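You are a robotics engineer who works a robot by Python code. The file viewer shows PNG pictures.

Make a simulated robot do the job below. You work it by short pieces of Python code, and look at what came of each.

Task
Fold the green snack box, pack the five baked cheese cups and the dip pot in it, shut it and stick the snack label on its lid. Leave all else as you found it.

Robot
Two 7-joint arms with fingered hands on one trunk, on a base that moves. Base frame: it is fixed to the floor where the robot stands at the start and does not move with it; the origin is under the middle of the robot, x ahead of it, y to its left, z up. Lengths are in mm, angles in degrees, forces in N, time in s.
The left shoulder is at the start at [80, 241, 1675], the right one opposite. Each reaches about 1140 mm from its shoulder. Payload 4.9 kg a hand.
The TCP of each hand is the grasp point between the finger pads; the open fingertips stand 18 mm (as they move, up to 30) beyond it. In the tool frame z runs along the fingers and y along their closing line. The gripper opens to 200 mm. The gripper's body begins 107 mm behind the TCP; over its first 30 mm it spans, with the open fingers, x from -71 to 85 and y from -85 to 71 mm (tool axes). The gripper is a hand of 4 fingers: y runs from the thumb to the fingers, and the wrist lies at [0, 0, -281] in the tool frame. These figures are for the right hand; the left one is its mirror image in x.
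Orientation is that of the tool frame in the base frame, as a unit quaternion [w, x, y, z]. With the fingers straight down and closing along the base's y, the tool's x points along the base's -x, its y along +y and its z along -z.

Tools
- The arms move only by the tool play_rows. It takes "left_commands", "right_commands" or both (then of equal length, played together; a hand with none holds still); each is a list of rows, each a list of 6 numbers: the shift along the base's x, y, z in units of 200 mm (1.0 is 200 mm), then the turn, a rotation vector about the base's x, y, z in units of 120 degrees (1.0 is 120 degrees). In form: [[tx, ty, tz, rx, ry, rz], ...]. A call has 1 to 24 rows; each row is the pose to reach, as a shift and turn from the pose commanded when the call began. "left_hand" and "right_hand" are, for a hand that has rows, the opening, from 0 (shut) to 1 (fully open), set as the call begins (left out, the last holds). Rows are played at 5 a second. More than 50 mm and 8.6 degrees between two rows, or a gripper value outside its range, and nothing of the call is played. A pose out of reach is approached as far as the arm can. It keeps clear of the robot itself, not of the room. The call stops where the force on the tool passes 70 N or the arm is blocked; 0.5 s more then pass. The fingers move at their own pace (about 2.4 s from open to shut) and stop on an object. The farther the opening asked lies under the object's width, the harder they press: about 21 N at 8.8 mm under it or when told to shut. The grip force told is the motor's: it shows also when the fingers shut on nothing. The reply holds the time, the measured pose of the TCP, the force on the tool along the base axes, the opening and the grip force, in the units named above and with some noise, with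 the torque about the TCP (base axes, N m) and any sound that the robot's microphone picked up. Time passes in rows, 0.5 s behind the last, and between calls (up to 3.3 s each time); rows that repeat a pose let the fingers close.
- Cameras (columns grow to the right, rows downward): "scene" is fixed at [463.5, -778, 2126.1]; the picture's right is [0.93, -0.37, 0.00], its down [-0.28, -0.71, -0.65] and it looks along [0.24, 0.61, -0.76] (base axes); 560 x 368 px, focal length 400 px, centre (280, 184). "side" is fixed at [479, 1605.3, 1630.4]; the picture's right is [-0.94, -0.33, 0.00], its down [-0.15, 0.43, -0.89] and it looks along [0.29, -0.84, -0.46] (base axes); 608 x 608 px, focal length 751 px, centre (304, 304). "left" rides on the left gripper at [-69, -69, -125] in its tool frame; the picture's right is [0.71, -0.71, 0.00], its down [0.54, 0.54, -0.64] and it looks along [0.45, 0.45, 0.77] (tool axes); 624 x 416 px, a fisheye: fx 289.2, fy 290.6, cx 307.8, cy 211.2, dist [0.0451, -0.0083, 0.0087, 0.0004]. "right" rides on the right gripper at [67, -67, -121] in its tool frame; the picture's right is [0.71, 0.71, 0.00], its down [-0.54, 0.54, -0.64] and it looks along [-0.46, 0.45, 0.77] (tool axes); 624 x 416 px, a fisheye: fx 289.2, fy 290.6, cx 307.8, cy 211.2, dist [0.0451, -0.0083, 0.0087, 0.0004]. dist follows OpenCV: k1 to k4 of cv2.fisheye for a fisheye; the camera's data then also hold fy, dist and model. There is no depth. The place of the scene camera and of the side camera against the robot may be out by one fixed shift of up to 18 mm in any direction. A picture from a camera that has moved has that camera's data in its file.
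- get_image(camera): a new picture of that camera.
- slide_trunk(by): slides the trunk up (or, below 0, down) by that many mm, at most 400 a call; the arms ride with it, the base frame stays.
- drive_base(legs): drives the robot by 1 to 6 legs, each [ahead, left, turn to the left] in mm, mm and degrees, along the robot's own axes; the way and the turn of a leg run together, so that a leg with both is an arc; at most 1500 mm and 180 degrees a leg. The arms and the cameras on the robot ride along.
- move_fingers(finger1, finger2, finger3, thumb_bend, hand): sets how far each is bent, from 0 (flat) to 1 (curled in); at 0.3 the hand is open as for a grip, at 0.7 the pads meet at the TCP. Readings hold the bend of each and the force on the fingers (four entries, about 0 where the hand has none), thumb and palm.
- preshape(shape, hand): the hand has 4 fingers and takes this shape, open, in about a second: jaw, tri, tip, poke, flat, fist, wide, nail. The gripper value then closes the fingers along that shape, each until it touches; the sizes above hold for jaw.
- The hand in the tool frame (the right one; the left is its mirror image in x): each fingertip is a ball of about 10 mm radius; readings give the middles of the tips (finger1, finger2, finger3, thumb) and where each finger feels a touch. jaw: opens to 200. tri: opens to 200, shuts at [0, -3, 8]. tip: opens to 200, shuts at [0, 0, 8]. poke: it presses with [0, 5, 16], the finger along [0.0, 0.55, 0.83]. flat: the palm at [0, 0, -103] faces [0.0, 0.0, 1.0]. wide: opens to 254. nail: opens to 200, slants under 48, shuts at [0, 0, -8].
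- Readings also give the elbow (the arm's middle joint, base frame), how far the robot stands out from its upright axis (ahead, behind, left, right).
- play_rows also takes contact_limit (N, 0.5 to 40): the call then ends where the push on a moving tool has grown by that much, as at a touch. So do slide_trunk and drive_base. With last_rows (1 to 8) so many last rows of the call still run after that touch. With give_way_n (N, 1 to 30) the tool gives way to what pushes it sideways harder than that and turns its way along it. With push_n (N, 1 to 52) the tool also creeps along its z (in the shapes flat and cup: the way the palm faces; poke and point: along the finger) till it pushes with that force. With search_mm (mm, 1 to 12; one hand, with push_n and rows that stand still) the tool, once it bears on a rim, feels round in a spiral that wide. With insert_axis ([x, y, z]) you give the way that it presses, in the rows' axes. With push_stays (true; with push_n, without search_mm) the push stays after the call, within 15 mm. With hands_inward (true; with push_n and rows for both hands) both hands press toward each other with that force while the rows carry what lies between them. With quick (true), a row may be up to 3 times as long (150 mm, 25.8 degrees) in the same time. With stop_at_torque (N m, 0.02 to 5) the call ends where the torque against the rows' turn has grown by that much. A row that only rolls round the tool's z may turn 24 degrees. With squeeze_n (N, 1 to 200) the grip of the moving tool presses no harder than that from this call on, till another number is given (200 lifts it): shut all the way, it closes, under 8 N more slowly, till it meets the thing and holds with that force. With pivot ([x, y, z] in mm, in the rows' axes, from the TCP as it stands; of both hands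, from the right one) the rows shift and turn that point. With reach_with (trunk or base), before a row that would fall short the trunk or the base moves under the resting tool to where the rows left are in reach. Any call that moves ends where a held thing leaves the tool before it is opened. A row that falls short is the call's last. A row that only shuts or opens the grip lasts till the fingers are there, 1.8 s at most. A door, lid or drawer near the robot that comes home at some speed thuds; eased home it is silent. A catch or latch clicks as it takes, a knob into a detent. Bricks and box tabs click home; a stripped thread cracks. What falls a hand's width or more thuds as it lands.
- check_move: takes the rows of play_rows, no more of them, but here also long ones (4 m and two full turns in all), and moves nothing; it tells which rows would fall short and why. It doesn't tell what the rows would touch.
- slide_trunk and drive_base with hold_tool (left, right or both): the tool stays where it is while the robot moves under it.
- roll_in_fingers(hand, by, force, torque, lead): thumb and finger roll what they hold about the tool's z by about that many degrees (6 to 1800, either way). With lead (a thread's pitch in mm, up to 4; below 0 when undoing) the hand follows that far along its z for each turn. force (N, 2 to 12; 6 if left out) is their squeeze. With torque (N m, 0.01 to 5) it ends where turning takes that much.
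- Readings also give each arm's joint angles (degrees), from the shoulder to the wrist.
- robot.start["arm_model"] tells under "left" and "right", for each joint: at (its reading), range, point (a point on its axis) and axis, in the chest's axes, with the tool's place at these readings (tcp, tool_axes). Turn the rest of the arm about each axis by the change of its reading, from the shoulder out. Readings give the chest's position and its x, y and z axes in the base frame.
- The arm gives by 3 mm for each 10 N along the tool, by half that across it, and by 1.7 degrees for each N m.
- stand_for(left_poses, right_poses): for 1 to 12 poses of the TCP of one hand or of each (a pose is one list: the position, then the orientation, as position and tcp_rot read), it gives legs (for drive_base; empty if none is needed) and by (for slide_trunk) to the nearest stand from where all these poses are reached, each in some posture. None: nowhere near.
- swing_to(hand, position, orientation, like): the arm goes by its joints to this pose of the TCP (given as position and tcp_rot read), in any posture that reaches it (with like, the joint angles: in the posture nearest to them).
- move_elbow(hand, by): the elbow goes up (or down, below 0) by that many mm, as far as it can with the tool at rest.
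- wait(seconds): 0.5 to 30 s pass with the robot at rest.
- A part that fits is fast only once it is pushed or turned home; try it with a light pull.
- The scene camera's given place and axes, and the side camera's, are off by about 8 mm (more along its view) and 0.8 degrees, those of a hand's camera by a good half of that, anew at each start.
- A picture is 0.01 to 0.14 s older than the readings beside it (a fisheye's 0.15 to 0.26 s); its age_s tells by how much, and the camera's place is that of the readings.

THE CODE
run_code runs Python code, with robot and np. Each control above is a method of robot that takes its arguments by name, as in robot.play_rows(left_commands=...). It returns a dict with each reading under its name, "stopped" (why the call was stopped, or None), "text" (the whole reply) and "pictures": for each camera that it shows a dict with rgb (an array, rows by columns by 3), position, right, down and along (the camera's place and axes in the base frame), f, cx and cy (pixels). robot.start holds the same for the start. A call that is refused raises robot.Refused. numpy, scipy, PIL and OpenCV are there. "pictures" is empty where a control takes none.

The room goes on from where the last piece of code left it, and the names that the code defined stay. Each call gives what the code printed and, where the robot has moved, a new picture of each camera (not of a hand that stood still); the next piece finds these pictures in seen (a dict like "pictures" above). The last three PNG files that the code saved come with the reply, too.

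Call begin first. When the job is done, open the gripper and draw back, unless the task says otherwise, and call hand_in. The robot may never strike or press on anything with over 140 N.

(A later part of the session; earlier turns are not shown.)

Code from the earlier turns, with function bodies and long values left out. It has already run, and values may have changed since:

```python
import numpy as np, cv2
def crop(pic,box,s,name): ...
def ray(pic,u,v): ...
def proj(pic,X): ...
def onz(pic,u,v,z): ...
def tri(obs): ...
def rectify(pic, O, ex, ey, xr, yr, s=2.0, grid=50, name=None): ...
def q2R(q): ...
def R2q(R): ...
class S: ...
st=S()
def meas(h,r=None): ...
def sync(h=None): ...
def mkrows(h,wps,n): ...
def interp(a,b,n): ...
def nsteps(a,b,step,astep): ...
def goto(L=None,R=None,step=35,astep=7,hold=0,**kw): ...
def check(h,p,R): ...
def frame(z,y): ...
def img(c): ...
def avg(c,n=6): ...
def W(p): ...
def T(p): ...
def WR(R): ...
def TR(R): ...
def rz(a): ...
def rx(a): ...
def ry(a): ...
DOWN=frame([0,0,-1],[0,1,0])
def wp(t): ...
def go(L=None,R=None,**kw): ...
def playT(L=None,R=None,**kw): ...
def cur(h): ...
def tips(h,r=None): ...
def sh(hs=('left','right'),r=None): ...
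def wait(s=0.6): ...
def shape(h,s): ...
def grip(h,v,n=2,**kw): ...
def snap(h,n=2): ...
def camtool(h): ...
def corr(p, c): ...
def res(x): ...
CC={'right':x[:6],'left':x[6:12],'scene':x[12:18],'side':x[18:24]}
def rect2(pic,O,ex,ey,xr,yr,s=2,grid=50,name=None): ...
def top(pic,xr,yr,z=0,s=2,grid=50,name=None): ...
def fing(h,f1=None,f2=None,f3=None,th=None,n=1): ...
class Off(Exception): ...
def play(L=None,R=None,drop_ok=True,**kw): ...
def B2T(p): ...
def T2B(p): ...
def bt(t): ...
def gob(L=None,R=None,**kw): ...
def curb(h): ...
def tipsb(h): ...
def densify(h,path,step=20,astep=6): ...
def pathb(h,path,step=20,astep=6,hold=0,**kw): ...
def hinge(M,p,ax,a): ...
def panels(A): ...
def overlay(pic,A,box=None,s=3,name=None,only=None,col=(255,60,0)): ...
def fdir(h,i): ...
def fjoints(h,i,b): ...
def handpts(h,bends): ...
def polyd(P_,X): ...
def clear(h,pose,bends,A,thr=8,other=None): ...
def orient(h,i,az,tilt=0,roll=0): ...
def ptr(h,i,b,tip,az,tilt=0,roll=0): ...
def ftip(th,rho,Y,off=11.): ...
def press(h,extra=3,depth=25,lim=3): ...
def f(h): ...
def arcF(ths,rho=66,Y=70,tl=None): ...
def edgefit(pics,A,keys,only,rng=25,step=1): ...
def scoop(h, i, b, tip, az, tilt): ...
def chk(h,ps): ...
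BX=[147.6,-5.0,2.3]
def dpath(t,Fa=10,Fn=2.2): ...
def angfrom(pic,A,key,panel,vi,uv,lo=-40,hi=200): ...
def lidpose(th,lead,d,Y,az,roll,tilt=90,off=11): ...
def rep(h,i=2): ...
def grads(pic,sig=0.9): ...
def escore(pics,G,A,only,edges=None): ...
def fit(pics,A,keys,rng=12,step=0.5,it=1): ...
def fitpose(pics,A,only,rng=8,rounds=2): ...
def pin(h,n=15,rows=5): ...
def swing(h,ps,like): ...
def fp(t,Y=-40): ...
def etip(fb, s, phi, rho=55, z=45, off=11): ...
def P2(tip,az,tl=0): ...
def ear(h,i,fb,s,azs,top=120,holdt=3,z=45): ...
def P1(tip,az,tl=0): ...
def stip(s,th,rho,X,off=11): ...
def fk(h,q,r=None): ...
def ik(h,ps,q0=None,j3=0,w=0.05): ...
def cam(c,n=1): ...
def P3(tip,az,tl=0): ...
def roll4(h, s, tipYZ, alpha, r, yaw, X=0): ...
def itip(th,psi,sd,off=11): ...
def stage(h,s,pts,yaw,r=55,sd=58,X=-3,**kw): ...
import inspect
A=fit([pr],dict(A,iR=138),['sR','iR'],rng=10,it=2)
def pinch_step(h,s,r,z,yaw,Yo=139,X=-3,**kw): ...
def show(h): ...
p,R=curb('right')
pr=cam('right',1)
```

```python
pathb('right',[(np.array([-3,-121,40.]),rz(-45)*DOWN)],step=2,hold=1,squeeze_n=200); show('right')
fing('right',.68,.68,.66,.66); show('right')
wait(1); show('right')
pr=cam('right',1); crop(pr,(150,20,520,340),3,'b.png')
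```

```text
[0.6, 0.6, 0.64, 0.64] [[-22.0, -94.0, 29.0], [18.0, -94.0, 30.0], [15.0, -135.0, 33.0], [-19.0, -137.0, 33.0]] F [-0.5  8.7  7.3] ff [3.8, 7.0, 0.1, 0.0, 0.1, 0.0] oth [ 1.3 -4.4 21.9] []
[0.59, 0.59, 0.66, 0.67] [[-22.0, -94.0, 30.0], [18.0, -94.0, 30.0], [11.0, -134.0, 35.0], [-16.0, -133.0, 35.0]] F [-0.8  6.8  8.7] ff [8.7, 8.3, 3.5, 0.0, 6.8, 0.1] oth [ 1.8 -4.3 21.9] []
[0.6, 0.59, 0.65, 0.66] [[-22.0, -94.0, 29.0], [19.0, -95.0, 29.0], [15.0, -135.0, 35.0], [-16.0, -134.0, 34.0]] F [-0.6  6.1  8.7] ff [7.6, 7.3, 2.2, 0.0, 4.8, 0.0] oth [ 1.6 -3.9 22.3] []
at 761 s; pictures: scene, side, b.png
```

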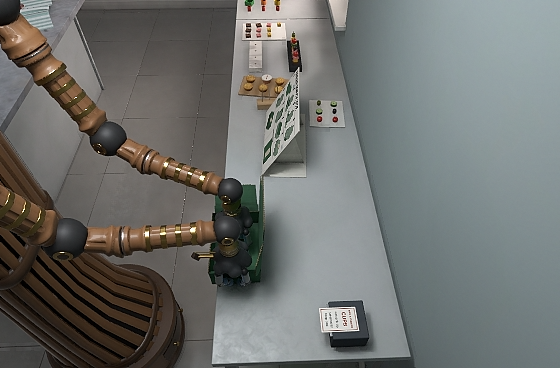

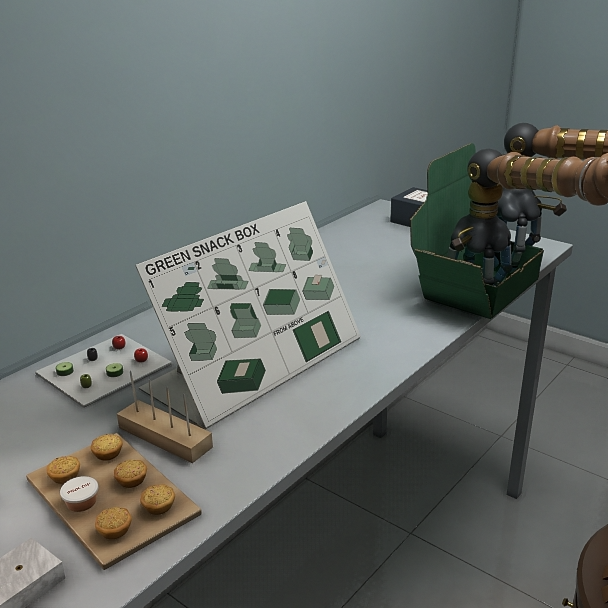

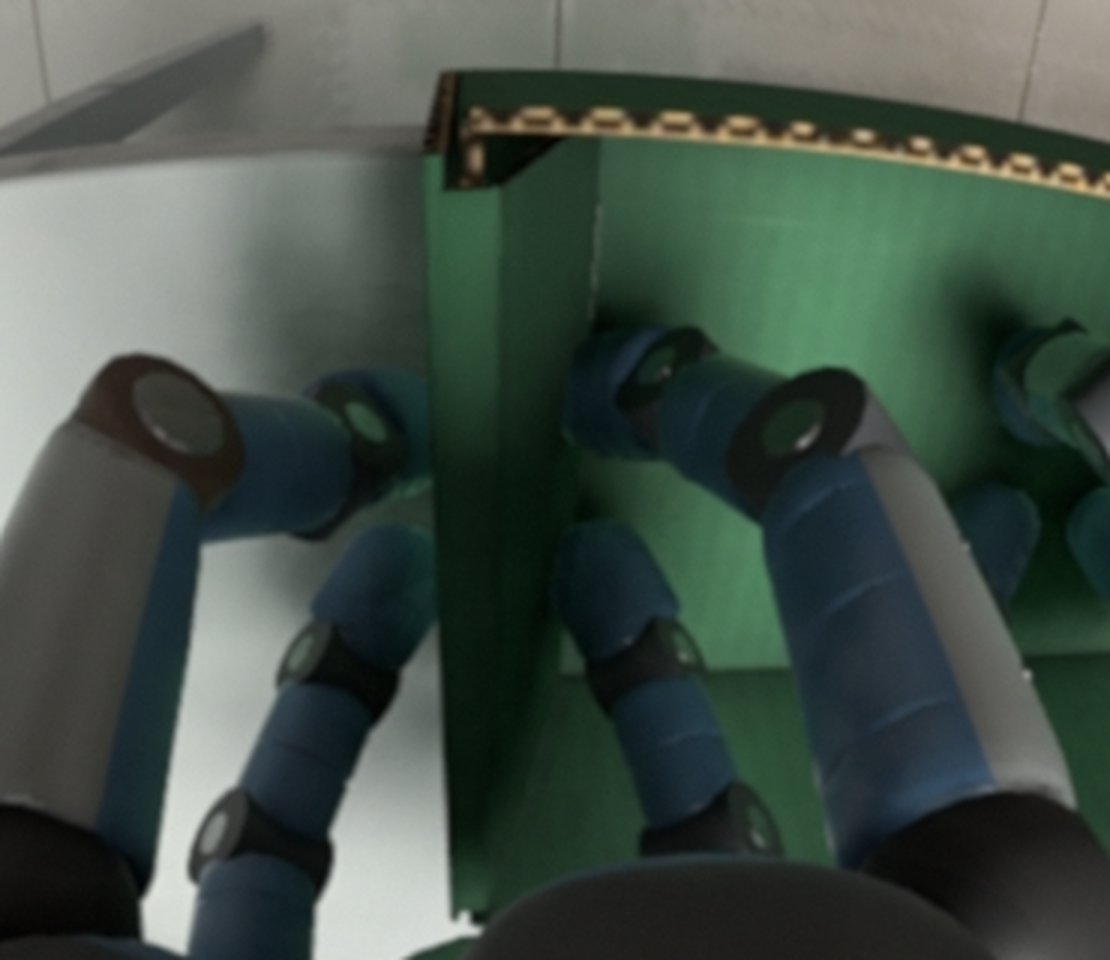

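```python
pr=cam('right',6)
im=np.clip((pr['rgb']/255.)**0.6*255,0,255).astype(np.uint8)
crop(dict(rgb=im),(280,35,380,135),10,'a.png')
crop(dict(rgb=im),(280,200,380,340),7,'b.png')
def onzb(pic,u,v,z):
    return T2B(T(onz(pic,u,v,z+860.5)))
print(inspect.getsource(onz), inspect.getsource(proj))
print('cam',T2B(T(pr['position'])))
```

```text
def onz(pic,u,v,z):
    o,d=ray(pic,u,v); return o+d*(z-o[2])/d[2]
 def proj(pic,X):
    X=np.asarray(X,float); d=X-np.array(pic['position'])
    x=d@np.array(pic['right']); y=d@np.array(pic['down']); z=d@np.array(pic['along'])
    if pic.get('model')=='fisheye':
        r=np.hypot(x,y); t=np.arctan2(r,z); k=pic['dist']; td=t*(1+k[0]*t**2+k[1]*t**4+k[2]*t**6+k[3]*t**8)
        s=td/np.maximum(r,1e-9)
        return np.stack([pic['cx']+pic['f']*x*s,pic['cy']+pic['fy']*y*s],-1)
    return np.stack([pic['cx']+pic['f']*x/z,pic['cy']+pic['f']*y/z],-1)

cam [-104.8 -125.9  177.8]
at 761 s; pictures: a.png, b.png
```

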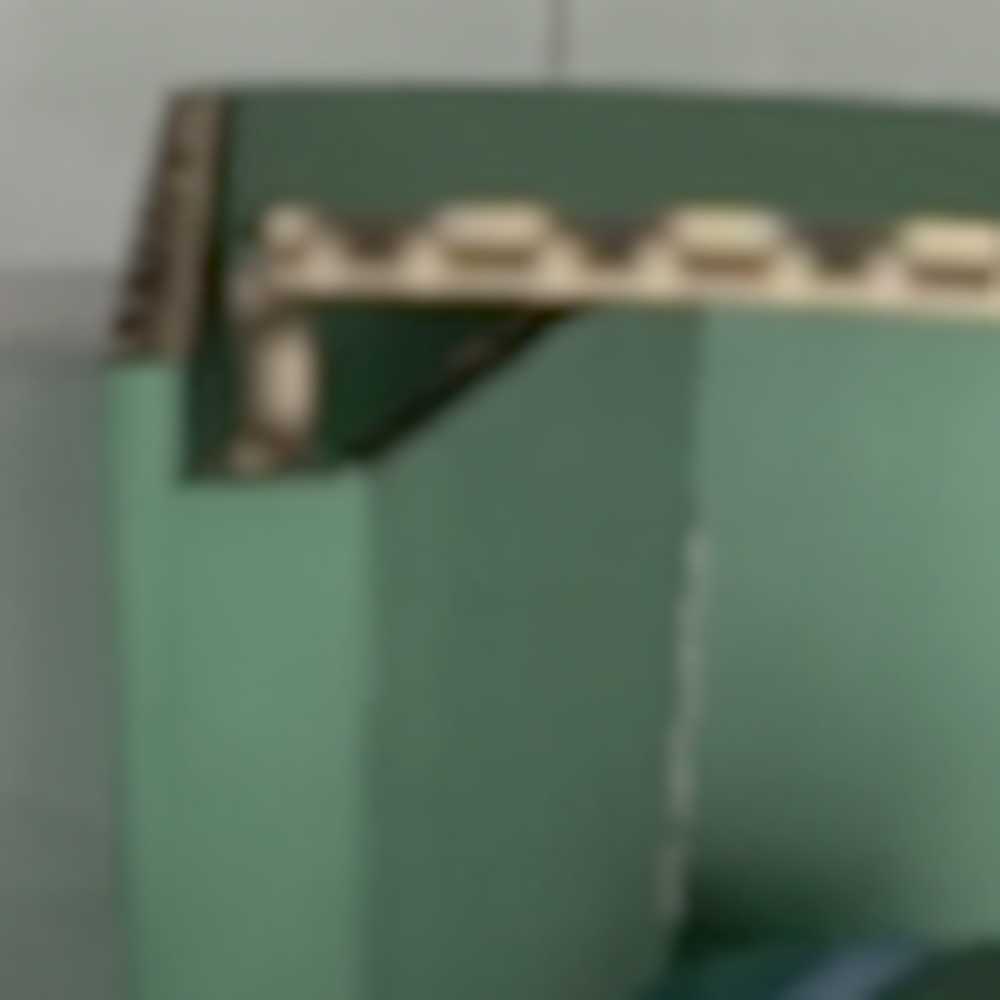

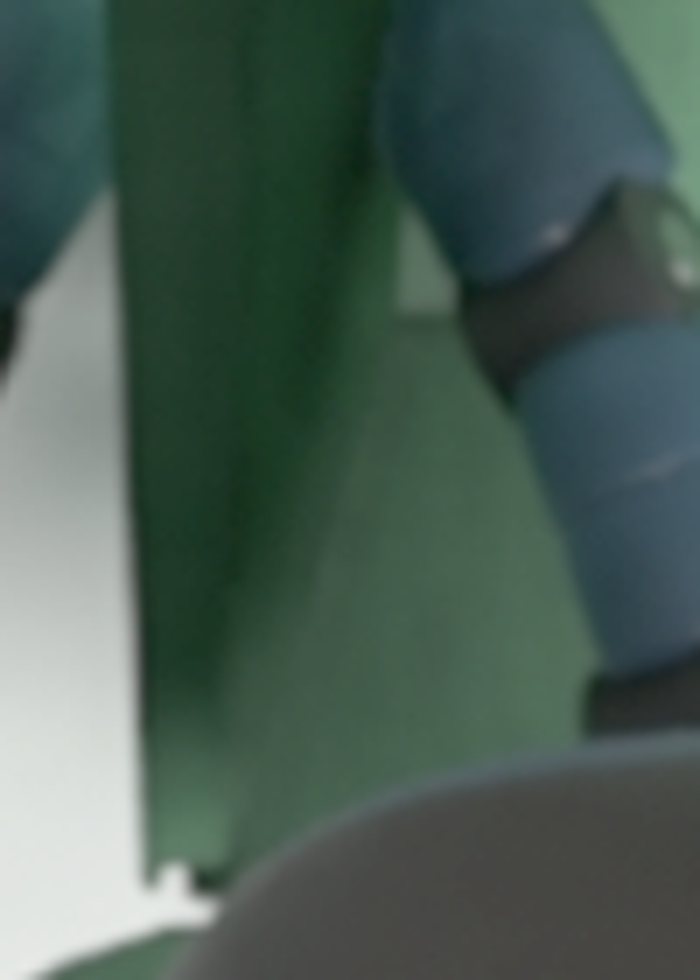

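```python
print('meas',T2B(T(meas('right')[0])),CC['right'],img('right')['position'],pr['position'])
for n,(u,v),z in [('low edge',(280+70.2,35+32),1.5),('low edge',(280+69,35+55),1.5),('low edge',(280+66.5,35+90),1.5),('low back',(280+395/7,200+315/7),1.5),('bridge in',(280+37,35+46.5),79),('bridge out',(280+18.5,35+48),80),('outer top',(280+10.5,35+36),80),('outer top in',(280+18.5,35+36),80),('outer bottom',(280+17,35+9),0),('F top',(280+27,35+25),78)]:
    print(n,onzb(pr,u,v,z))
```

```text
meas [  -2.2 -119.7   42.6] [ -3.3   3.5 -16.1   0.3   0.3   0.5] [ 468.5 -102.2 1023.7] [ 460.1 -103.  1038.3]
low edge [-68.8 -97.4   1.5]
low edge [-54.2 -97.3   1.5]
low edge [-30.5 -97.4   1.5]
low back [ 81.4 -97.7   1.5]
bridge in [ -79.3 -121.    79. ]
bridge out [ -79.1 -127.2   80. ]
outer top [ -83.3 -129.8   80. ]
outer top in [ -83.3 -127.2   80. ]
outer bottom [ -82.1 -128.8    0. ]
F top [ -86.6 -124.3   78. ]
at 761 s; pictures: none, as the robot has not moved
```

```python
def tiltpose(s,Yc,z,al,yaw,X=-3):
    R=rx(-s*al)*rz(yaw)*DOWN
    return np.array([X,s*Yc,z])-R.apply([0,0,8]),R
pathb('right',[tiltpose(-1,121,35,0,-45)],step=1.5,hold=2); show('right')
pathb('right',[tiltpose(-1,122,36,6,-45)],step=1.5,astep=2,hold=2); show('right')
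```

```text
[0.59, 0.59, 0.65, 0.67] [[-22.0, -94.0, 30.0], [19.0, -93.0, 30.0], [17.0, -134.0, 35.0], [-16.0, -133.0, 35.0]] F [-1.3  5.5  4.7] ff [6.2, 6.0, 3.4, 0.1, 3.4, 0.1] oth [ 1.3 -3.9 21.8] []
[0.59, 0.59, 0.67, 0.66] [[-23.0, -94.0, 32.0], [18.0, -93.0, 30.0], [8.0, -134.0, 36.0], [-16.0, -134.0, 34.0]] F [ 0.7  5.6 -0.2] ff [4.6, 3.4, 1.0, 0.1, 1.7, 0.0] oth [ 0.8 -3.9 22.4] []
at 764 s; pictures: scene, right, side
```

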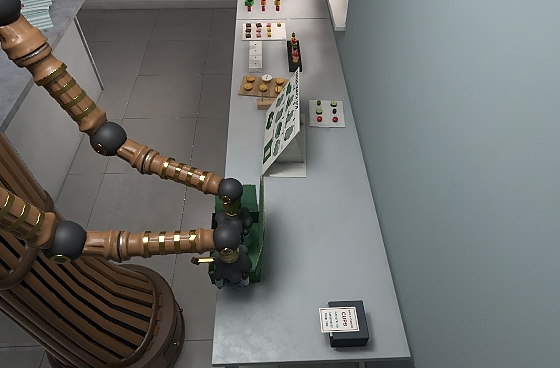

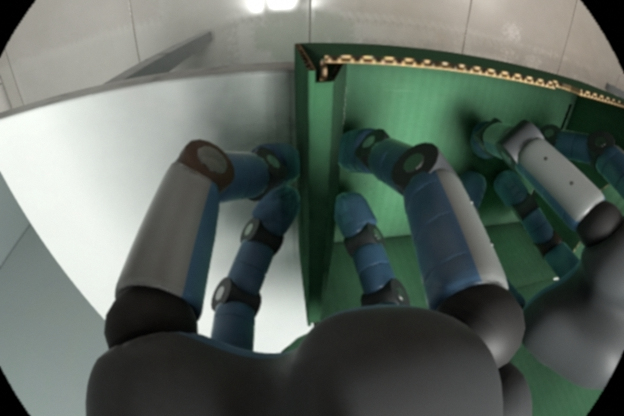

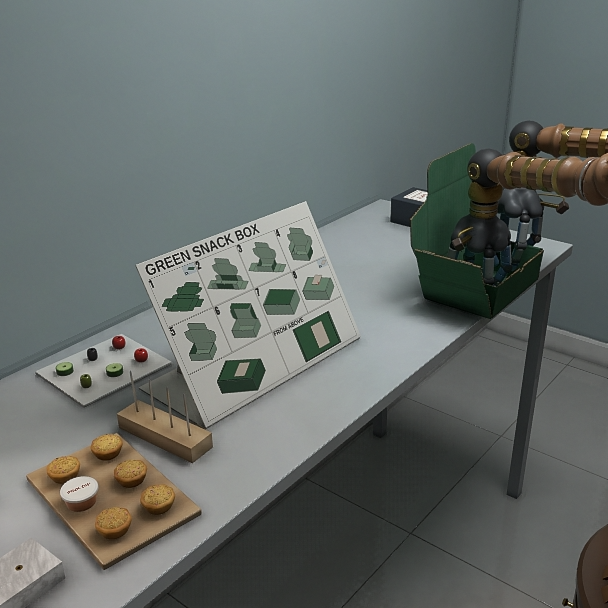

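```python
fing('right',.72,.72,None,None); show('right')
pathb('right',[tiltpose(-1,125,37,6,-45)],step=1.5,astep=2,hold=2); show('right')
```

```text
[0.59, 0.59, 0.65, 0.65] [[-20.0, -94.0, 30.0], [19.0, -94.0, 30.0], [14.0, -135.0, 33.0], [-16.0, -134.0, 34.0]] F [0.3 6.2 1.2] ff [5.3, 6.1, 2.1, 0.0, 2.4, 0.0] oth [ 1.  -3.5 22.2] []
[0.59, 0.59, 0.66, 0.65] [[-22.0, -97.0, 33.0], [19.0, -97.0, 32.0], [14.0, -136.0, 34.0], [-15.0, -137.0, 36.0]] F [0.4 9.9 0.3] ff [6.5, 6.5, 1.7, 0.0, 1.2, 0.0] oth [ 0.8 -4.7 22. ] []
at 766 s; pictures: scene, side
```

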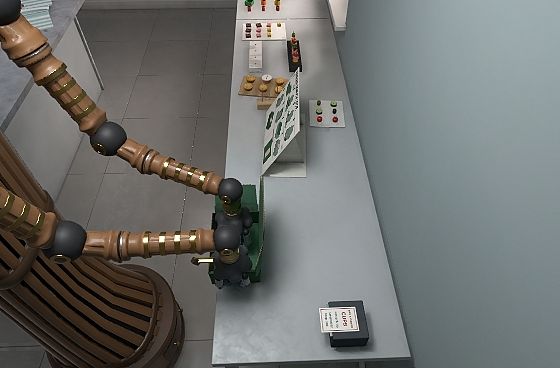

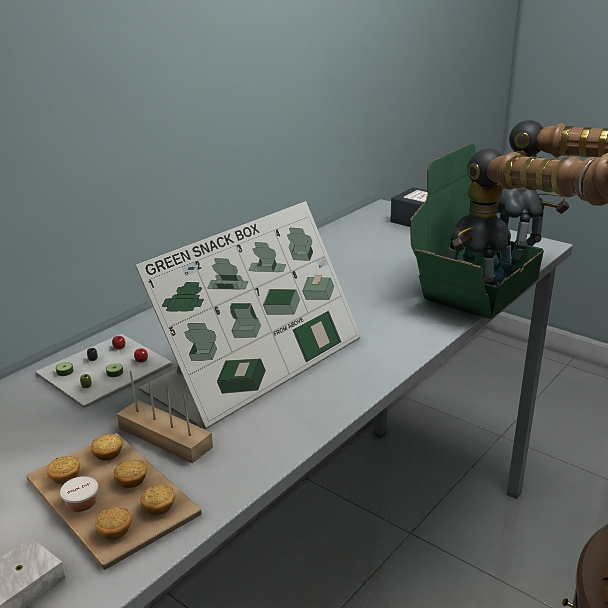

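```python
def gam(p,g=0.6): return dict(p,rgb=np.clip((p['rgb']/255.)**g*255,0,255).astype(np.uint8))
def topb(pic,xr,yr,z=0,s=4,grid=10,name=None):
    a=np.radians(BX[2]); return rect2(pic,[BX[0],BX[1],z],[np.cos(a),np.sin(a),0],[-np.sin(a),np.cos(a),0],xr,yr,s,grid,name)
pr0=pr; pr=cam('right',4)
a=topb(gam(pr0),(-100,0),(-150,-70),1.5,6,10,'a.png'); b=topb(gam(pr),(-100,0),(-150,-70),1.5,6,10,'b.png')
crop(gam(pr),(280,35,380,135),8,'c.png')
```

```text
at 766 s; pictures: a.png, b.png, c.png
```

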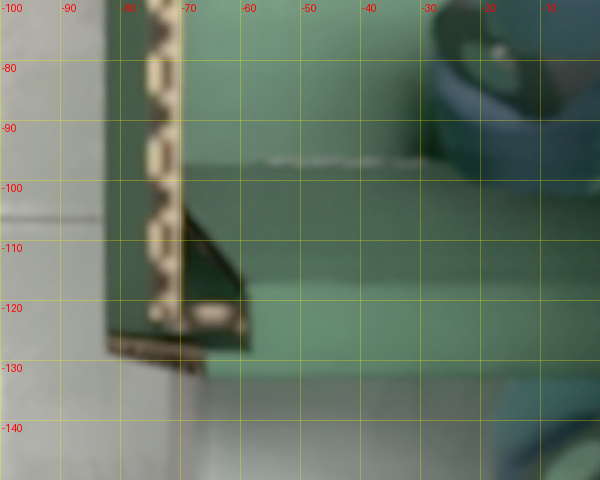

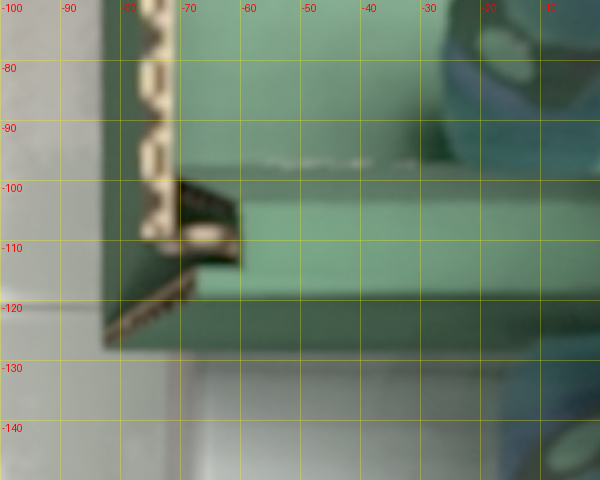

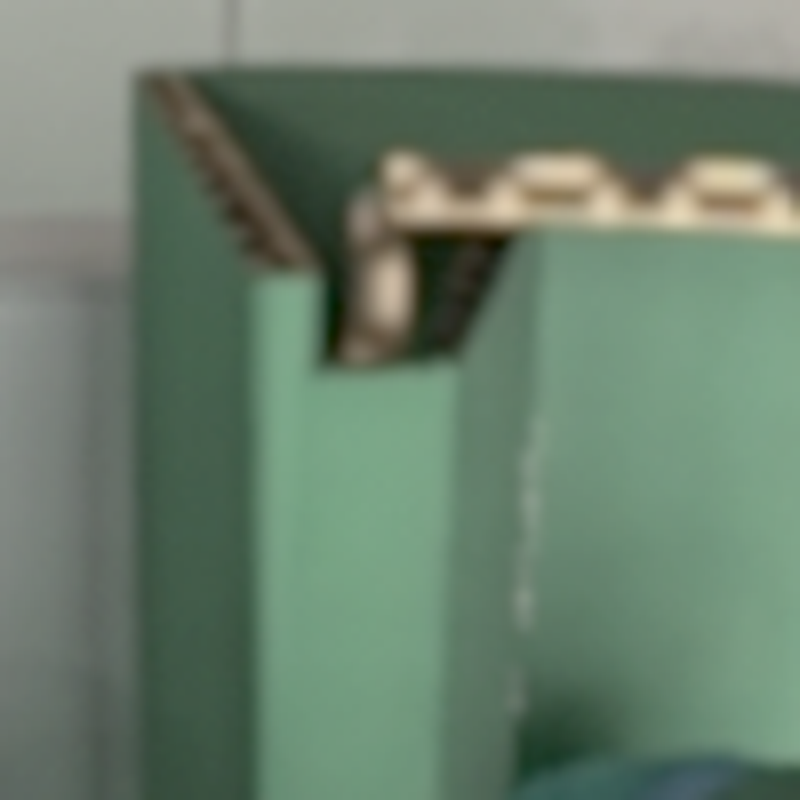

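```python
pin('left',32,rows=6); print(f('left'))
fing('right',.57,.57,.61,.61); show('right')
pathb('right',[tiltpose(-1,118,34,3,-45),tiltpose(-1,114,22,0,-45)],step=3,astep=2,hold=2); show('right')
```

```text
[ 0.1 -2.7 30.8]
[0.55, 0.54, 0.62, 0.6] [[-36.0, -95.0, 32.0], [32.0, -94.0, 32.0], [20.0, -147.0, 33.0], [-25.0, -149.0, 34.0]] F [0.2 5.  1.1] ff [1.7, 1.3, 0.1, 0.1, 0.1, 0.0] oth [-0.6 -0.2 32.4] []
  >> stopped in row 4 (right hand): the held thing left the tool; the commanded pose is now the measured one
[0.56, 0.56, 0.61, 0.6] [[-29.0, -82.0, 18.0], [27.0, -82.0, 17.0], [21.0, -136.0, 23.0], [-25.0, -136.0, 24.0]] F [0.1 0.7 0.7] ff [0.2, 0.8, 0.0, 0.0, 0.1, 0.0] oth [-0.4  0.  32.2] []
at 773 s; pictures: scene, right, side
```

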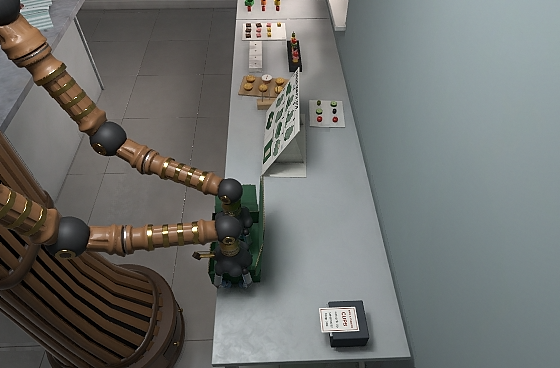

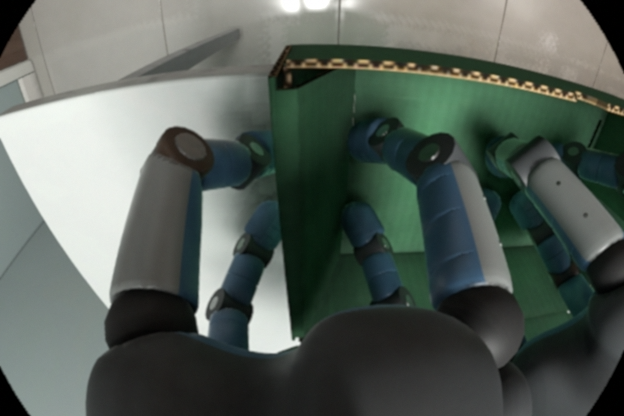

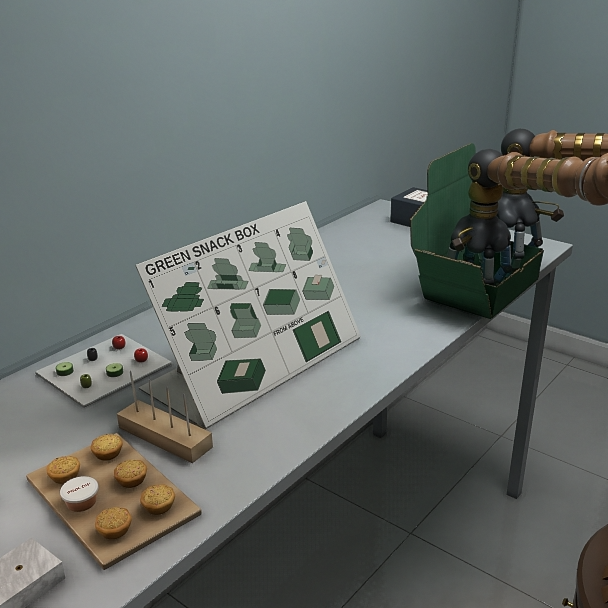

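```python
fing('right',.58,.58,.61,.61); show('right')
for Yc,z,bo in [(117,22,.625),(120,23,.64),(123,24,.655),(126,25,.67)]:
    pathb('right',[tiltpose(-1,Yc,z,0,-45)],step=1.5,hold=1); fing('right',None,None,bo,bo); show('right')
    if f('right')[1]>22: break
pr=cam('right',3); topb(gam(pr),(-100,0),(-150,-70),1.5,6,10,'b.png')
```

```text
[0.57, 0.56, 0.61, 0.6] [[-31.0, -84.0, 23.0], [29.0, -80.0, 21.0], [21.0, -136.0, 22.0], [-25.0, -136.0, 23.0]] F [-0.   0.7  0. ] ff [0.9, 0.0, 0.1, 0.0, 0.0, 0.0] oth [-0.4  0.  31.8] []
[0.57, 0.56, 0.62, 0.61] [[-31.0, -88.0, 22.0], [30.0, -88.0, 21.0], [20.0, -139.0, 23.0], [-22.0, -139.0, 23.0]] F [0.2 0.7 0.2] ff [0.5, 0.2, 0.0, 0.0, 0.0, 0.0] oth [-0.6 -0.2 32.1] []
[0.57, 0.57, 0.64, 0.63] [[-30.0, -89.0, 25.0], [29.0, -90.0, 25.0], [17.0, -137.0, 24.0], [-18.0, -137.0, 24.0]] F [0.1 1.3 0.2] ff [0.3, 0.8, 0.0, 0.0, 0.0, 0.1] oth [-0.3 -0.2 32.2] []
[0.57, 0.58, 0.65, 0.65] [[-31.0, -91.0, 25.0], [25.0, -93.0, 23.0], [14.0, -137.0, 25.0], [-18.0, -137.0, 23.0]] F [0.2 3.8 1.4] ff [2.1, 3.3, 0.0, 0.1, 0.0, 0.0] oth [-0.4 -0.8 31.8] []
[0.56, 0.56, 0.67, 0.67] [[-32.0, -94.0, 26.0], [30.0, -94.0, 26.0], [11.0, -138.0, 27.0], [-14.0, -138.0, 26.0]] F [-0.4  5.7  1.1] ff [2.5, 2.8, 0.1, 0.0, 0.0, 0.1] oth [-0.1 -1.2 31.6] []
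at 784 s; pictures: scene, right, side, b.png
```

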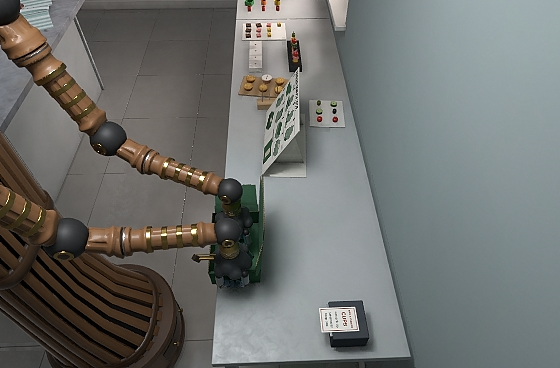

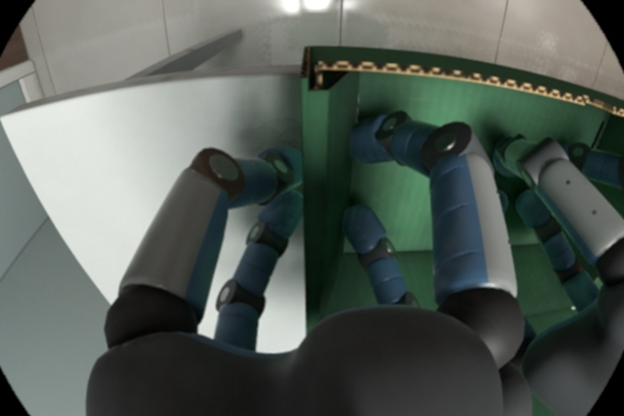

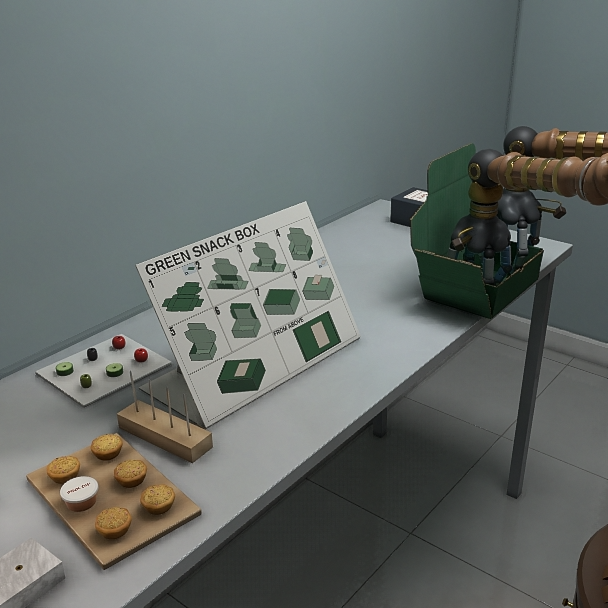

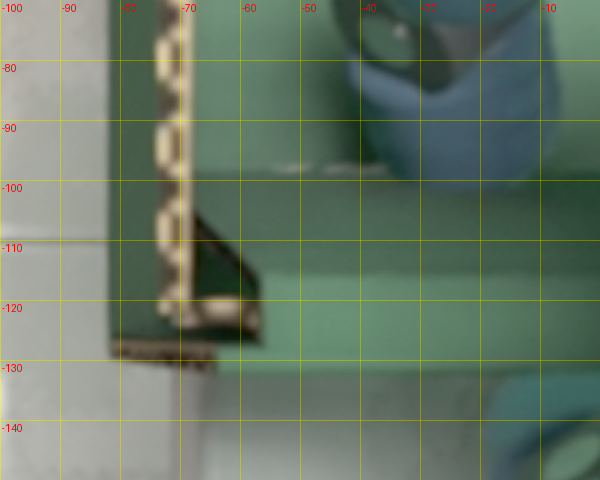

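```python
for Yc,z in [(129,25.5),(132,26),(135,26.5),(138,27),(141,27.5)]:
    pathb('right',[tiltpose(-1,Yc,z,0,-45)],step=1.5,hold=2); show('right')
    if f('right')[1]>20: break
pr=cam('right',3); topb(gam(pr),(-100,0),(-150,-70),1.5,6,10,'b.png')
```

```text
[0.57, 0.58, 0.67, 0.67] [[-31.0, -95.0, 27.0], [25.0, -96.0, 28.0], [11.0, -138.0, 27.0], [-14.0, -139.0, 26.0]] F [-0.1  8.5 -0.5] ff [4.9, 5.2, 0.0, 0.0, 0.0, 0.0] oth [-0.1 -1.3 32. ] []
[0.56, 0.55, 0.67, 0.67] [[-33.0, -95.0, 27.0], [32.0, -96.0, 26.0], [11.0, -140.0, 28.0], [-15.0, -141.0, 26.0]] F [-0.6 10.6  1. ] ff [6.8, 4.9, 0.0, 0.1, 0.0, 0.0] oth [-0.2 -1.7 32. ] []
[0.56, 0.55, 0.67, 0.67] [[-32.0, -97.0, 27.0], [33.0, -99.0, 26.0], [11.0, -143.0, 27.0], [-14.0, -144.0, 26.0]] F [-0.3 13.6 -0.4] ff [7.2, 6.1, 0.0, 0.0, 0.0, 0.0] oth [-0.1 -2.1 31.7] []
[0.56, 0.54, 0.67, 0.67] [[-33.0, -99.0, 25.0], [31.0, -99.0, 25.0], [11.0, -145.0, 27.0], [-14.0, -146.0, 26.0]] F [ 0.  15.  -0.6] ff [8.0, 7.1, 0.1, 0.1, 0.0, 0.0] oth [-0.1 -2.8 31.8] []
[0.56, 0.54, 0.67, 0.67] [[-34.0, -102.0, 26.0], [30.0, -101.0, 25.0], [10.0, -147.0, 27.0], [-16.0, -148.0, 26.0]] F [ 0.4 17.1 -2.8] ff [8.8, 7.4, 0.0, 0.0, 0.1, 0.1] oth [-0.3 -3.1 31.6] []
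at 790 s; pictures: scene, right, side, b.png
```

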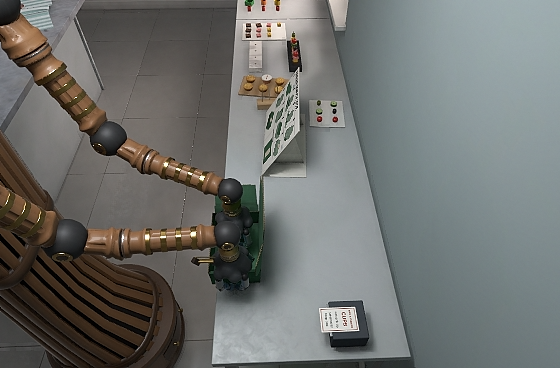

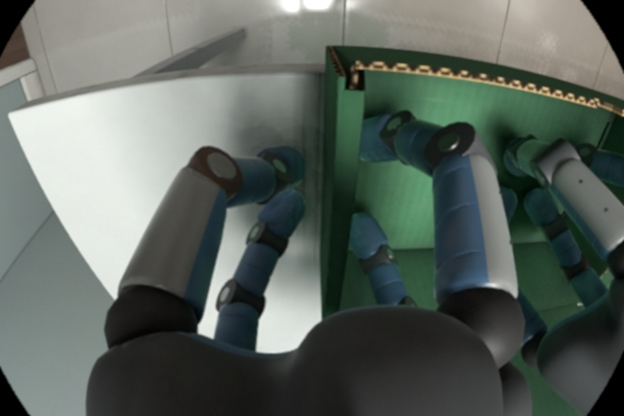

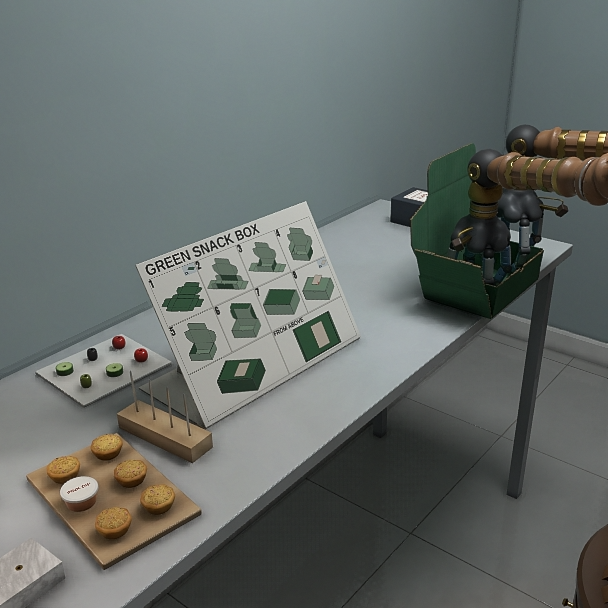

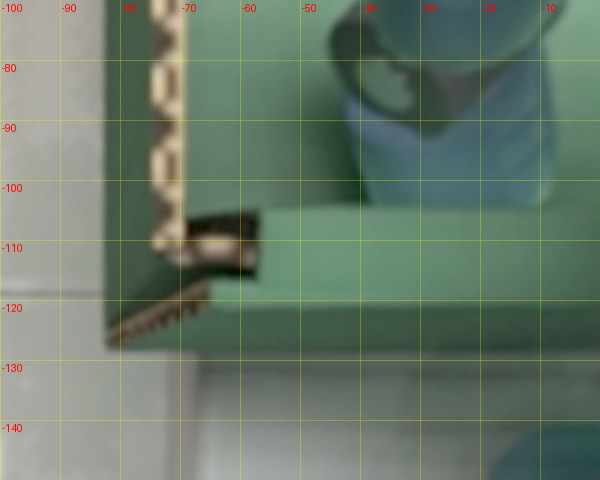

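```python
for Yc,z in [(143.5,27.5),(146,27.5),(148.5,27.5),(151,27.5)]:
    pathb('right',[tiltpose(-1,Yc,z,0,-45)],step=1.5,hold=2); show('right')
    if f('right')[1]>23 or 'click' in st.r['text']: break
pr=cam('right',3); topb(gam(pr),(-100,0),(-150,-70),1.5,6,10,'b.png')
```

```text
[0.56, 0.54, 0.67, 0.67] [[-33.0, -105.0, 25.0], [32.0, -104.0, 24.0], [11.0, -150.0, 26.0], [-14.0, -151.0, 25.0]] F [ 0.6 17.3 -3.9] ff [9.3, 7.5, 0.1, 0.0, 0.0, 0.0] oth [-0.6 -2.9 31.7] []
[0.56, 0.54, 0.67, 0.67] [[-34.0, -107.0, 26.0], [31.0, -107.0, 26.0], [11.0, -153.0, 27.0], [-15.0, -154.0, 26.0]] F [ 0.6 16.7 -3.8] ff [8.9, 7.1, 0.1, 0.1, 0.0, 0.0] oth [ 0.1 -3.3 31.3] []
[0.56, 0.54, 0.67, 0.67] [[-33.0, -110.0, 26.0], [33.0, -111.0, 25.0], [11.0, -156.0, 27.0], [-14.0, -157.0, 26.0]] F [-0.1 16.6 -3.4] ff [8.6, 6.6, 0.0, 0.0, 0.0, 0.0] oth [ 0.3 -4.3 31.1] []
[0.56, 0.54, 0.67, 0.67] [[-33.0, -111.0, 27.0], [33.0, -111.0, 26.0], [11.0, -156.0, 28.0], [-15.0, -157.0, 27.0]] F [-0.1 18.  -3.8] ff [10.3, 7.9, 0.0, 0.0, 0.1, 0.0] oth [ 0.2 -4.9 31.1] []
at 794 s; pictures: scene, right, side, b.png
```

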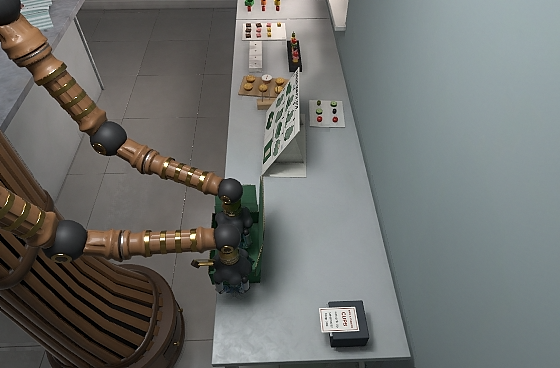

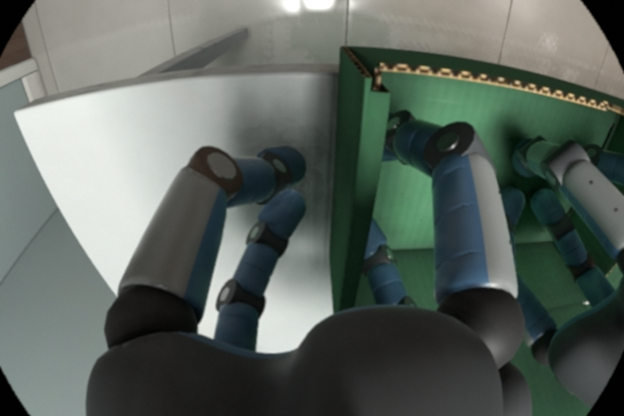

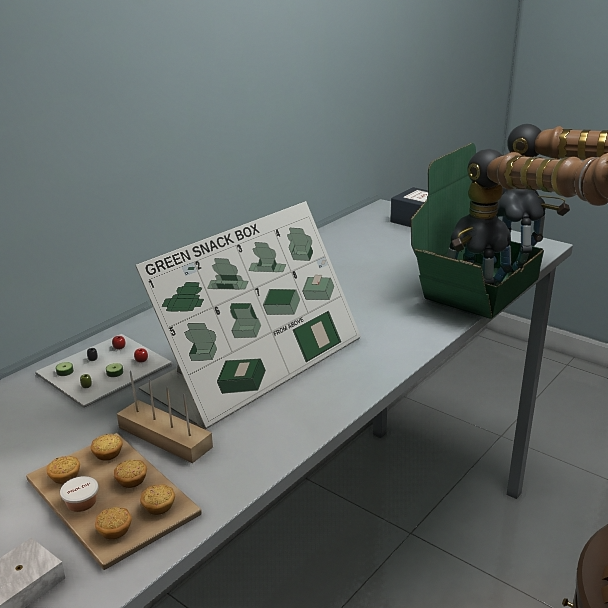

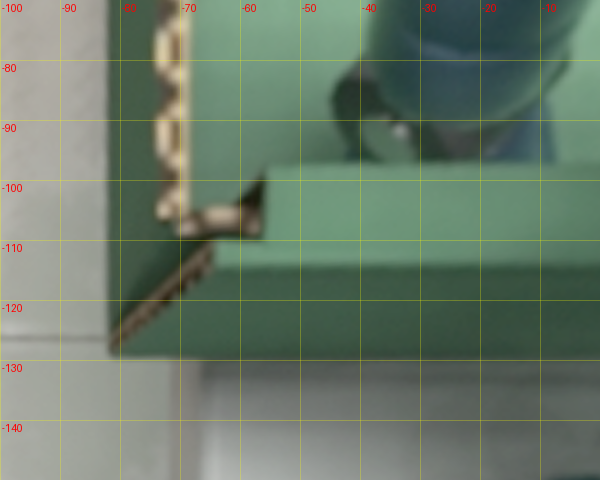

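```python
for Yc,z in [(153,27.5),(155,27.),(157,26.5),(159,26)]:
    pathb('right',[tiltpose(-1,Yc,z,0,-45)],step=1.5,hold=2); show('right')
    if f('right')[1]>23 or 'click' in st.r['text']: break
pr=cam('right',3); topb(gam(pr),(-100,0),(-150,-70),1.5,6,10,'b.png')
```

```text
[0.55, 0.54, 0.67, 0.67] [[-33.0, -113.0, 27.0], [33.0, -113.0, 26.0], [11.0, -160.0, 28.0], [-14.0, -161.0, 27.0]] F [-0.2 16.8 -2.4] ff [8.7, 8.0, 0.0, 0.0, 0.0, 0.1] oth [ 0.6 -4.9 30.8] []
[0.55, 0.54, 0.67, 0.67] [[-33.0, -114.0, 27.0], [33.0, -113.0, 26.0], [11.0, -160.0, 28.0], [-14.0, -161.0, 27.0]] F [-0.  19.  -1.2] ff [10.4, 8.9, 0.0, 0.1, 0.0, 0.1] oth [ 0.8 -6.4 30.6] []
[0.55, 0.54, 0.67, 0.67] [[-31.0, -113.0, 26.0], [33.0, -113.0, 26.0], [11.0, -161.0, 27.0], [-14.0, -162.0, 26.0]] F [-0.6 21.  -1.3] ff [11.6, 9.9, 0.0, 0.1, 0.0, 0.0] oth [ 0.6 -6.4 30.5] []
[0.55, 0.53, 0.67, 0.67] [[-32.0, -116.0, 26.0], [33.0, -116.0, 26.0], [11.0, -164.0, 28.0], [-14.0, -165.0, 26.0]] F [-0.5 20.8  0.7] ff [11.0, 9.8, 0.0, 0.0, 0.1, 0.1] oth [ 0.7 -9.3 30.6] []
at 798 s; pictures: scene, right, side, b.png
```

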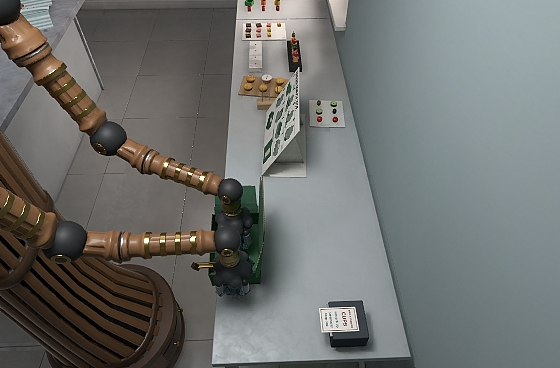

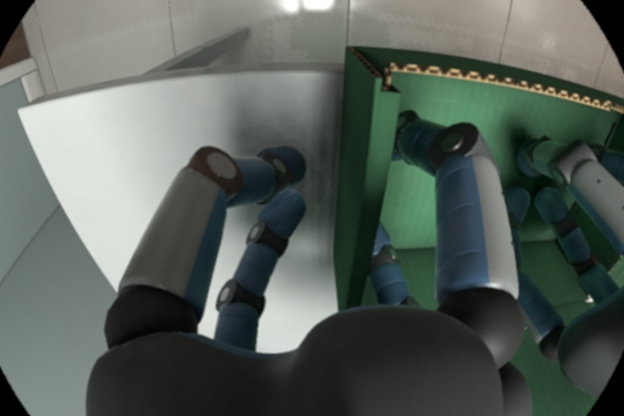

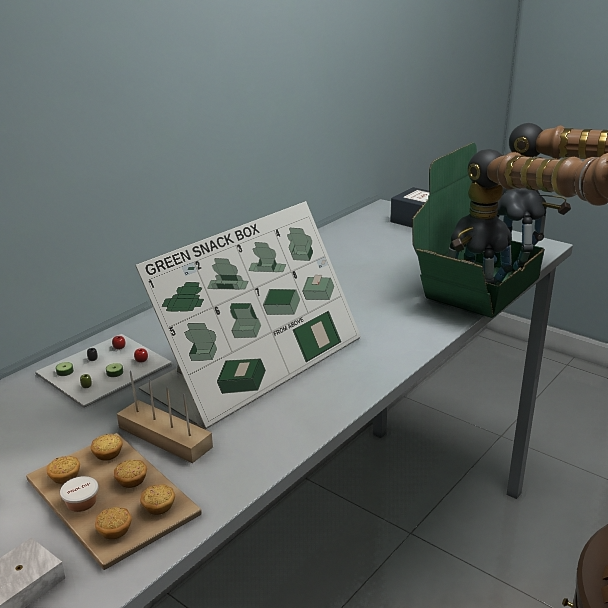

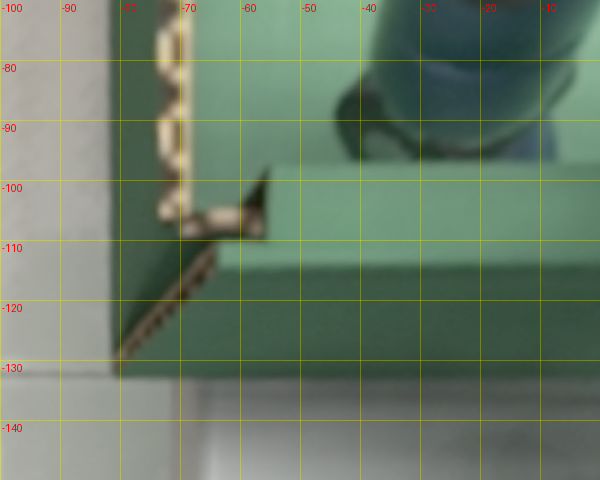

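```python
print([l for l in st.r['text'].split('\n') if l.startswith('right')])
pathb('right',[tiltpose(-1,140,27,0,-45)],step=3,hold=2); show('right')
fing('right',.56,.56,.56,.56); show('right')
pathb('right',[tiltpose(-1,110,29,0,-45)],step=5,hold=2); show('right')
pr=cam('right',3); topb(gam(pr),(-100,100),(-150,-70),1.5,5,10,'b.png')
```

```text
['right_position: [549.1, -161.3, 896.1]', 'right_tcp_rot: [0.0, 0.529, 0.849, 0.002]', 'right_wrist_force: [5.6, 19.8, 0.8]', 'right_mean force: [6.24, 19.82, 0.75]', 'right_moment: [0.17, -0.05, 0.06]', 'right_grip_width: 36.4', 'right_gripper_force: 10.2', 'right_shape: fingers', 'right_bend: [0.55, 0.53, 0.67, 0.67]', 'right_finger forces: [11.0, 9.8, 0.0, 0.0, 0.1, 0.1]', 'right_fingertips: [[46.9, 4.5, 9.3], [1.0, 49.6, 9.8], [-17.6, 0.6, 7.9], [-0.3, -18.2, 9.2]]', 'right_touch: [[41.9, -1.4, 9.6], [-4.7, 45.1, 10.5], -, -]', 'right_joint angles: [-19.7, 14.7, 16.0, 70.8, -3.7, -84.9, -40.6]', 'right_elbow: [151.3, -63.1, 1251.2]', "right joints allow a turn about the tool's z of: [220.0, -130.0]"]
  >> stopped in row 9 (right hand): the held thing left the tool; the commanded pose is now the measured one
[0.57, 0.57, 0.67, 0.67] [[-34.0, -111.0, 26.0], [32.0, -116.0, 26.0], [9.0, -152.0, 26.0], [-16.0, -154.0, 25.0]] F [ 0.9  4.1 -1.8] ff [0.0, 4.2, 0.0, 0.0, 0.0, 0.1] oth [ 0.8 -7.5 31.2] []
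[0.56, 0.56, 0.61, 0.56] [[-35.0, -110.0, 27.0], [29.0, -112.0, 27.0], [20.0, -166.0, 28.0], [-35.0, -174.0, 27.0]] F [ 0.2  1.  -0.4] ff [0.0, 0.0, 0.0, 0.0, 0.0, 0.0] oth [ 0.9 -6.7 31.4] ['heard: click, click']
[0.56, 0.56, 0.56, 0.56] [[-35.0, -79.0, 28.0], [28.0, -79.0, 28.0], [27.0, -142.0, 29.0], [-35.0, -142.0, 28.0]] F [ 0.2  0.2 -0.3] ff [0.0, 0.0, 0.1, 0.0, 0.0, 0.0] oth [ 0.3 -6.8 31.5] []
at 804 s; pictures: scene, right, side, b.png
```

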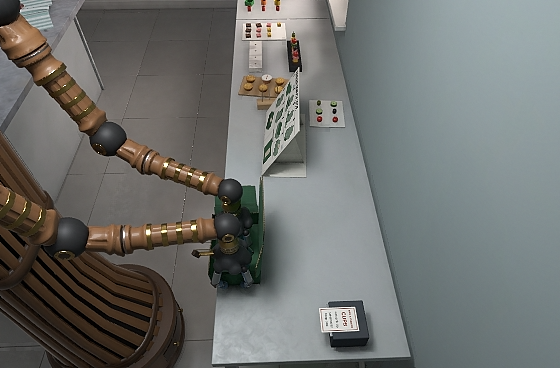

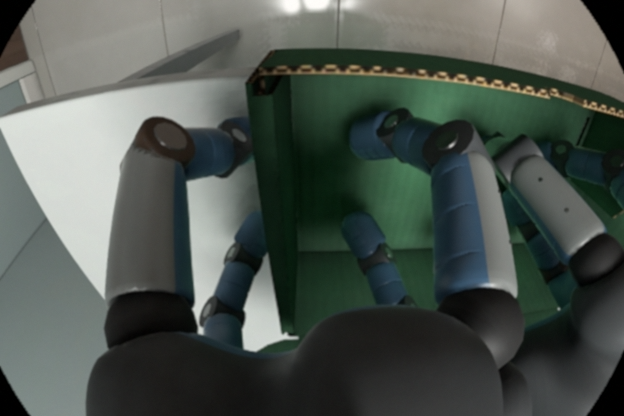

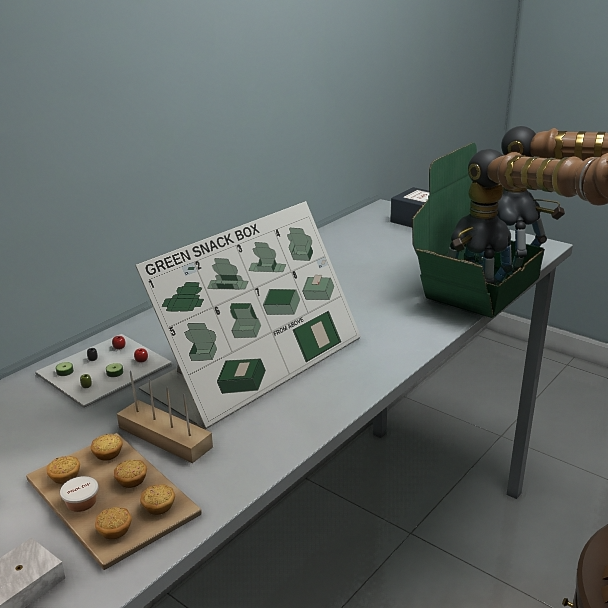

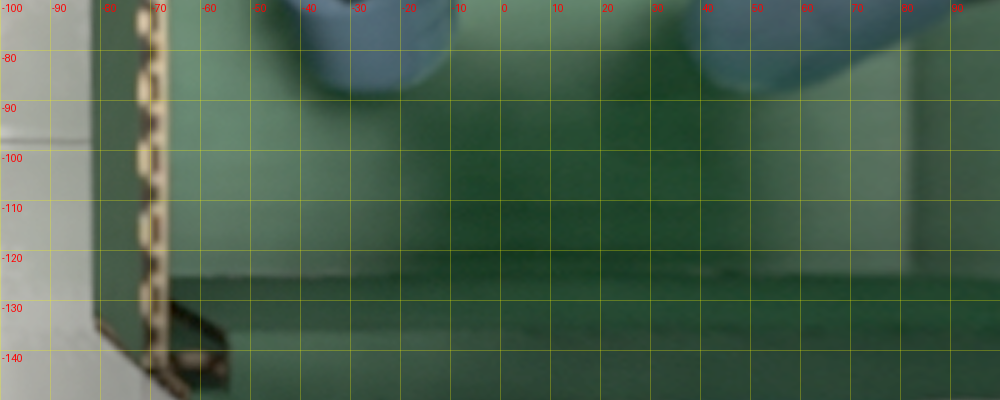

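```python
pathb('right',[tiltpose(-1,125,32,0,-45),tiltpose(-1,127,130,0,-45)],step=15,hold=1); show('right')
p,R=curb('left'); print(p)
pathb('left',[(p+[0,0,10],R)],step=4,hold=1); pathb('left',[(np.array([-10,50,150.]),R)],step=20,hold=1)
A.update(sR=90,iR=180)
pr=cam('right',3); pl=cam('left',3); ps=cam('side',3); pc=cam('scene',3)
fitpose([pr,pl,ps,pc],A,['base','F','B','sR','iR'],8,2)
A=fit([pr,pl,ps,pc],A,['F','B','lid','sL','iL','dR','dL','tuck'],rng=8,it=1)
overlay(pr,A,None,2,'a.png'); overlay(pl,A,None,2,'b.png'); overlay(ps,A,(380,120,600,340),4,'c.png')
```

```text
[0.56, 0.56, 0.56, 0.56] [[-35.0, -96.0, 131.0], [28.0, -96.0, 131.0], [27.0, -159.0, 132.0], [-35.0, -160.0, 131.0]] F [-0.6 -0.2 -0.3] ff [0.0, 0.1, 0.1, 0.0, 0.1, 0.0] oth [ 0.3 -5.9 31.6] []
[-1.2 40.6 19.5]
OFF left [ -3.6   2.2 -15.1]
Traceback (most recent call last):
  File "code21", line 30, in pathb
    return playT(**{h[0].upper():[bt(t) for t in P_]},**kw)
  File "code8", line 15, in playT
    def playT(L=None,R=None,**kw): return play([wp(t) for t in L] if L else None,[wp(t) for t in R] if R else None,**kw)
                                          ~~~~^^^^^^^^^^^^^^^^^^^^^^^^^^^^^^^^^^^^^^^^^^^^^^^^^^^^^^^^^^^^^^^^^^^^^^^^^^
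  File "code21", line 5, in play
    try: return _play0(L,R,**kw)
                ~~~~~~^^^^^^^^^^
  File "code18", line 20, in play
    if off: raise Off(r['text'][:300])
            ^^^^^^^^^^^^^^^^^^^^^^^^^^
Off: time: 809.7
left_position: [603.1, 34.9, 995.4]
left_tcp_rot: [0.002, 0.848, -0.53, -0.009]
left_wrist_force: [0.1, 0.2, 0.5]
left_moment: [0.01, 0.01, 0.0]
left_grip_width: 39.5
left_gripper_force: 0.1
left_shape: jaw
left_bend: [0.62, 0.62, 0.62, 0.62]
left_finger forces: [0.1, 0.0, 0.0, 0.0, 0.1,
at 810 s; pictures: scene, right, left, side
```

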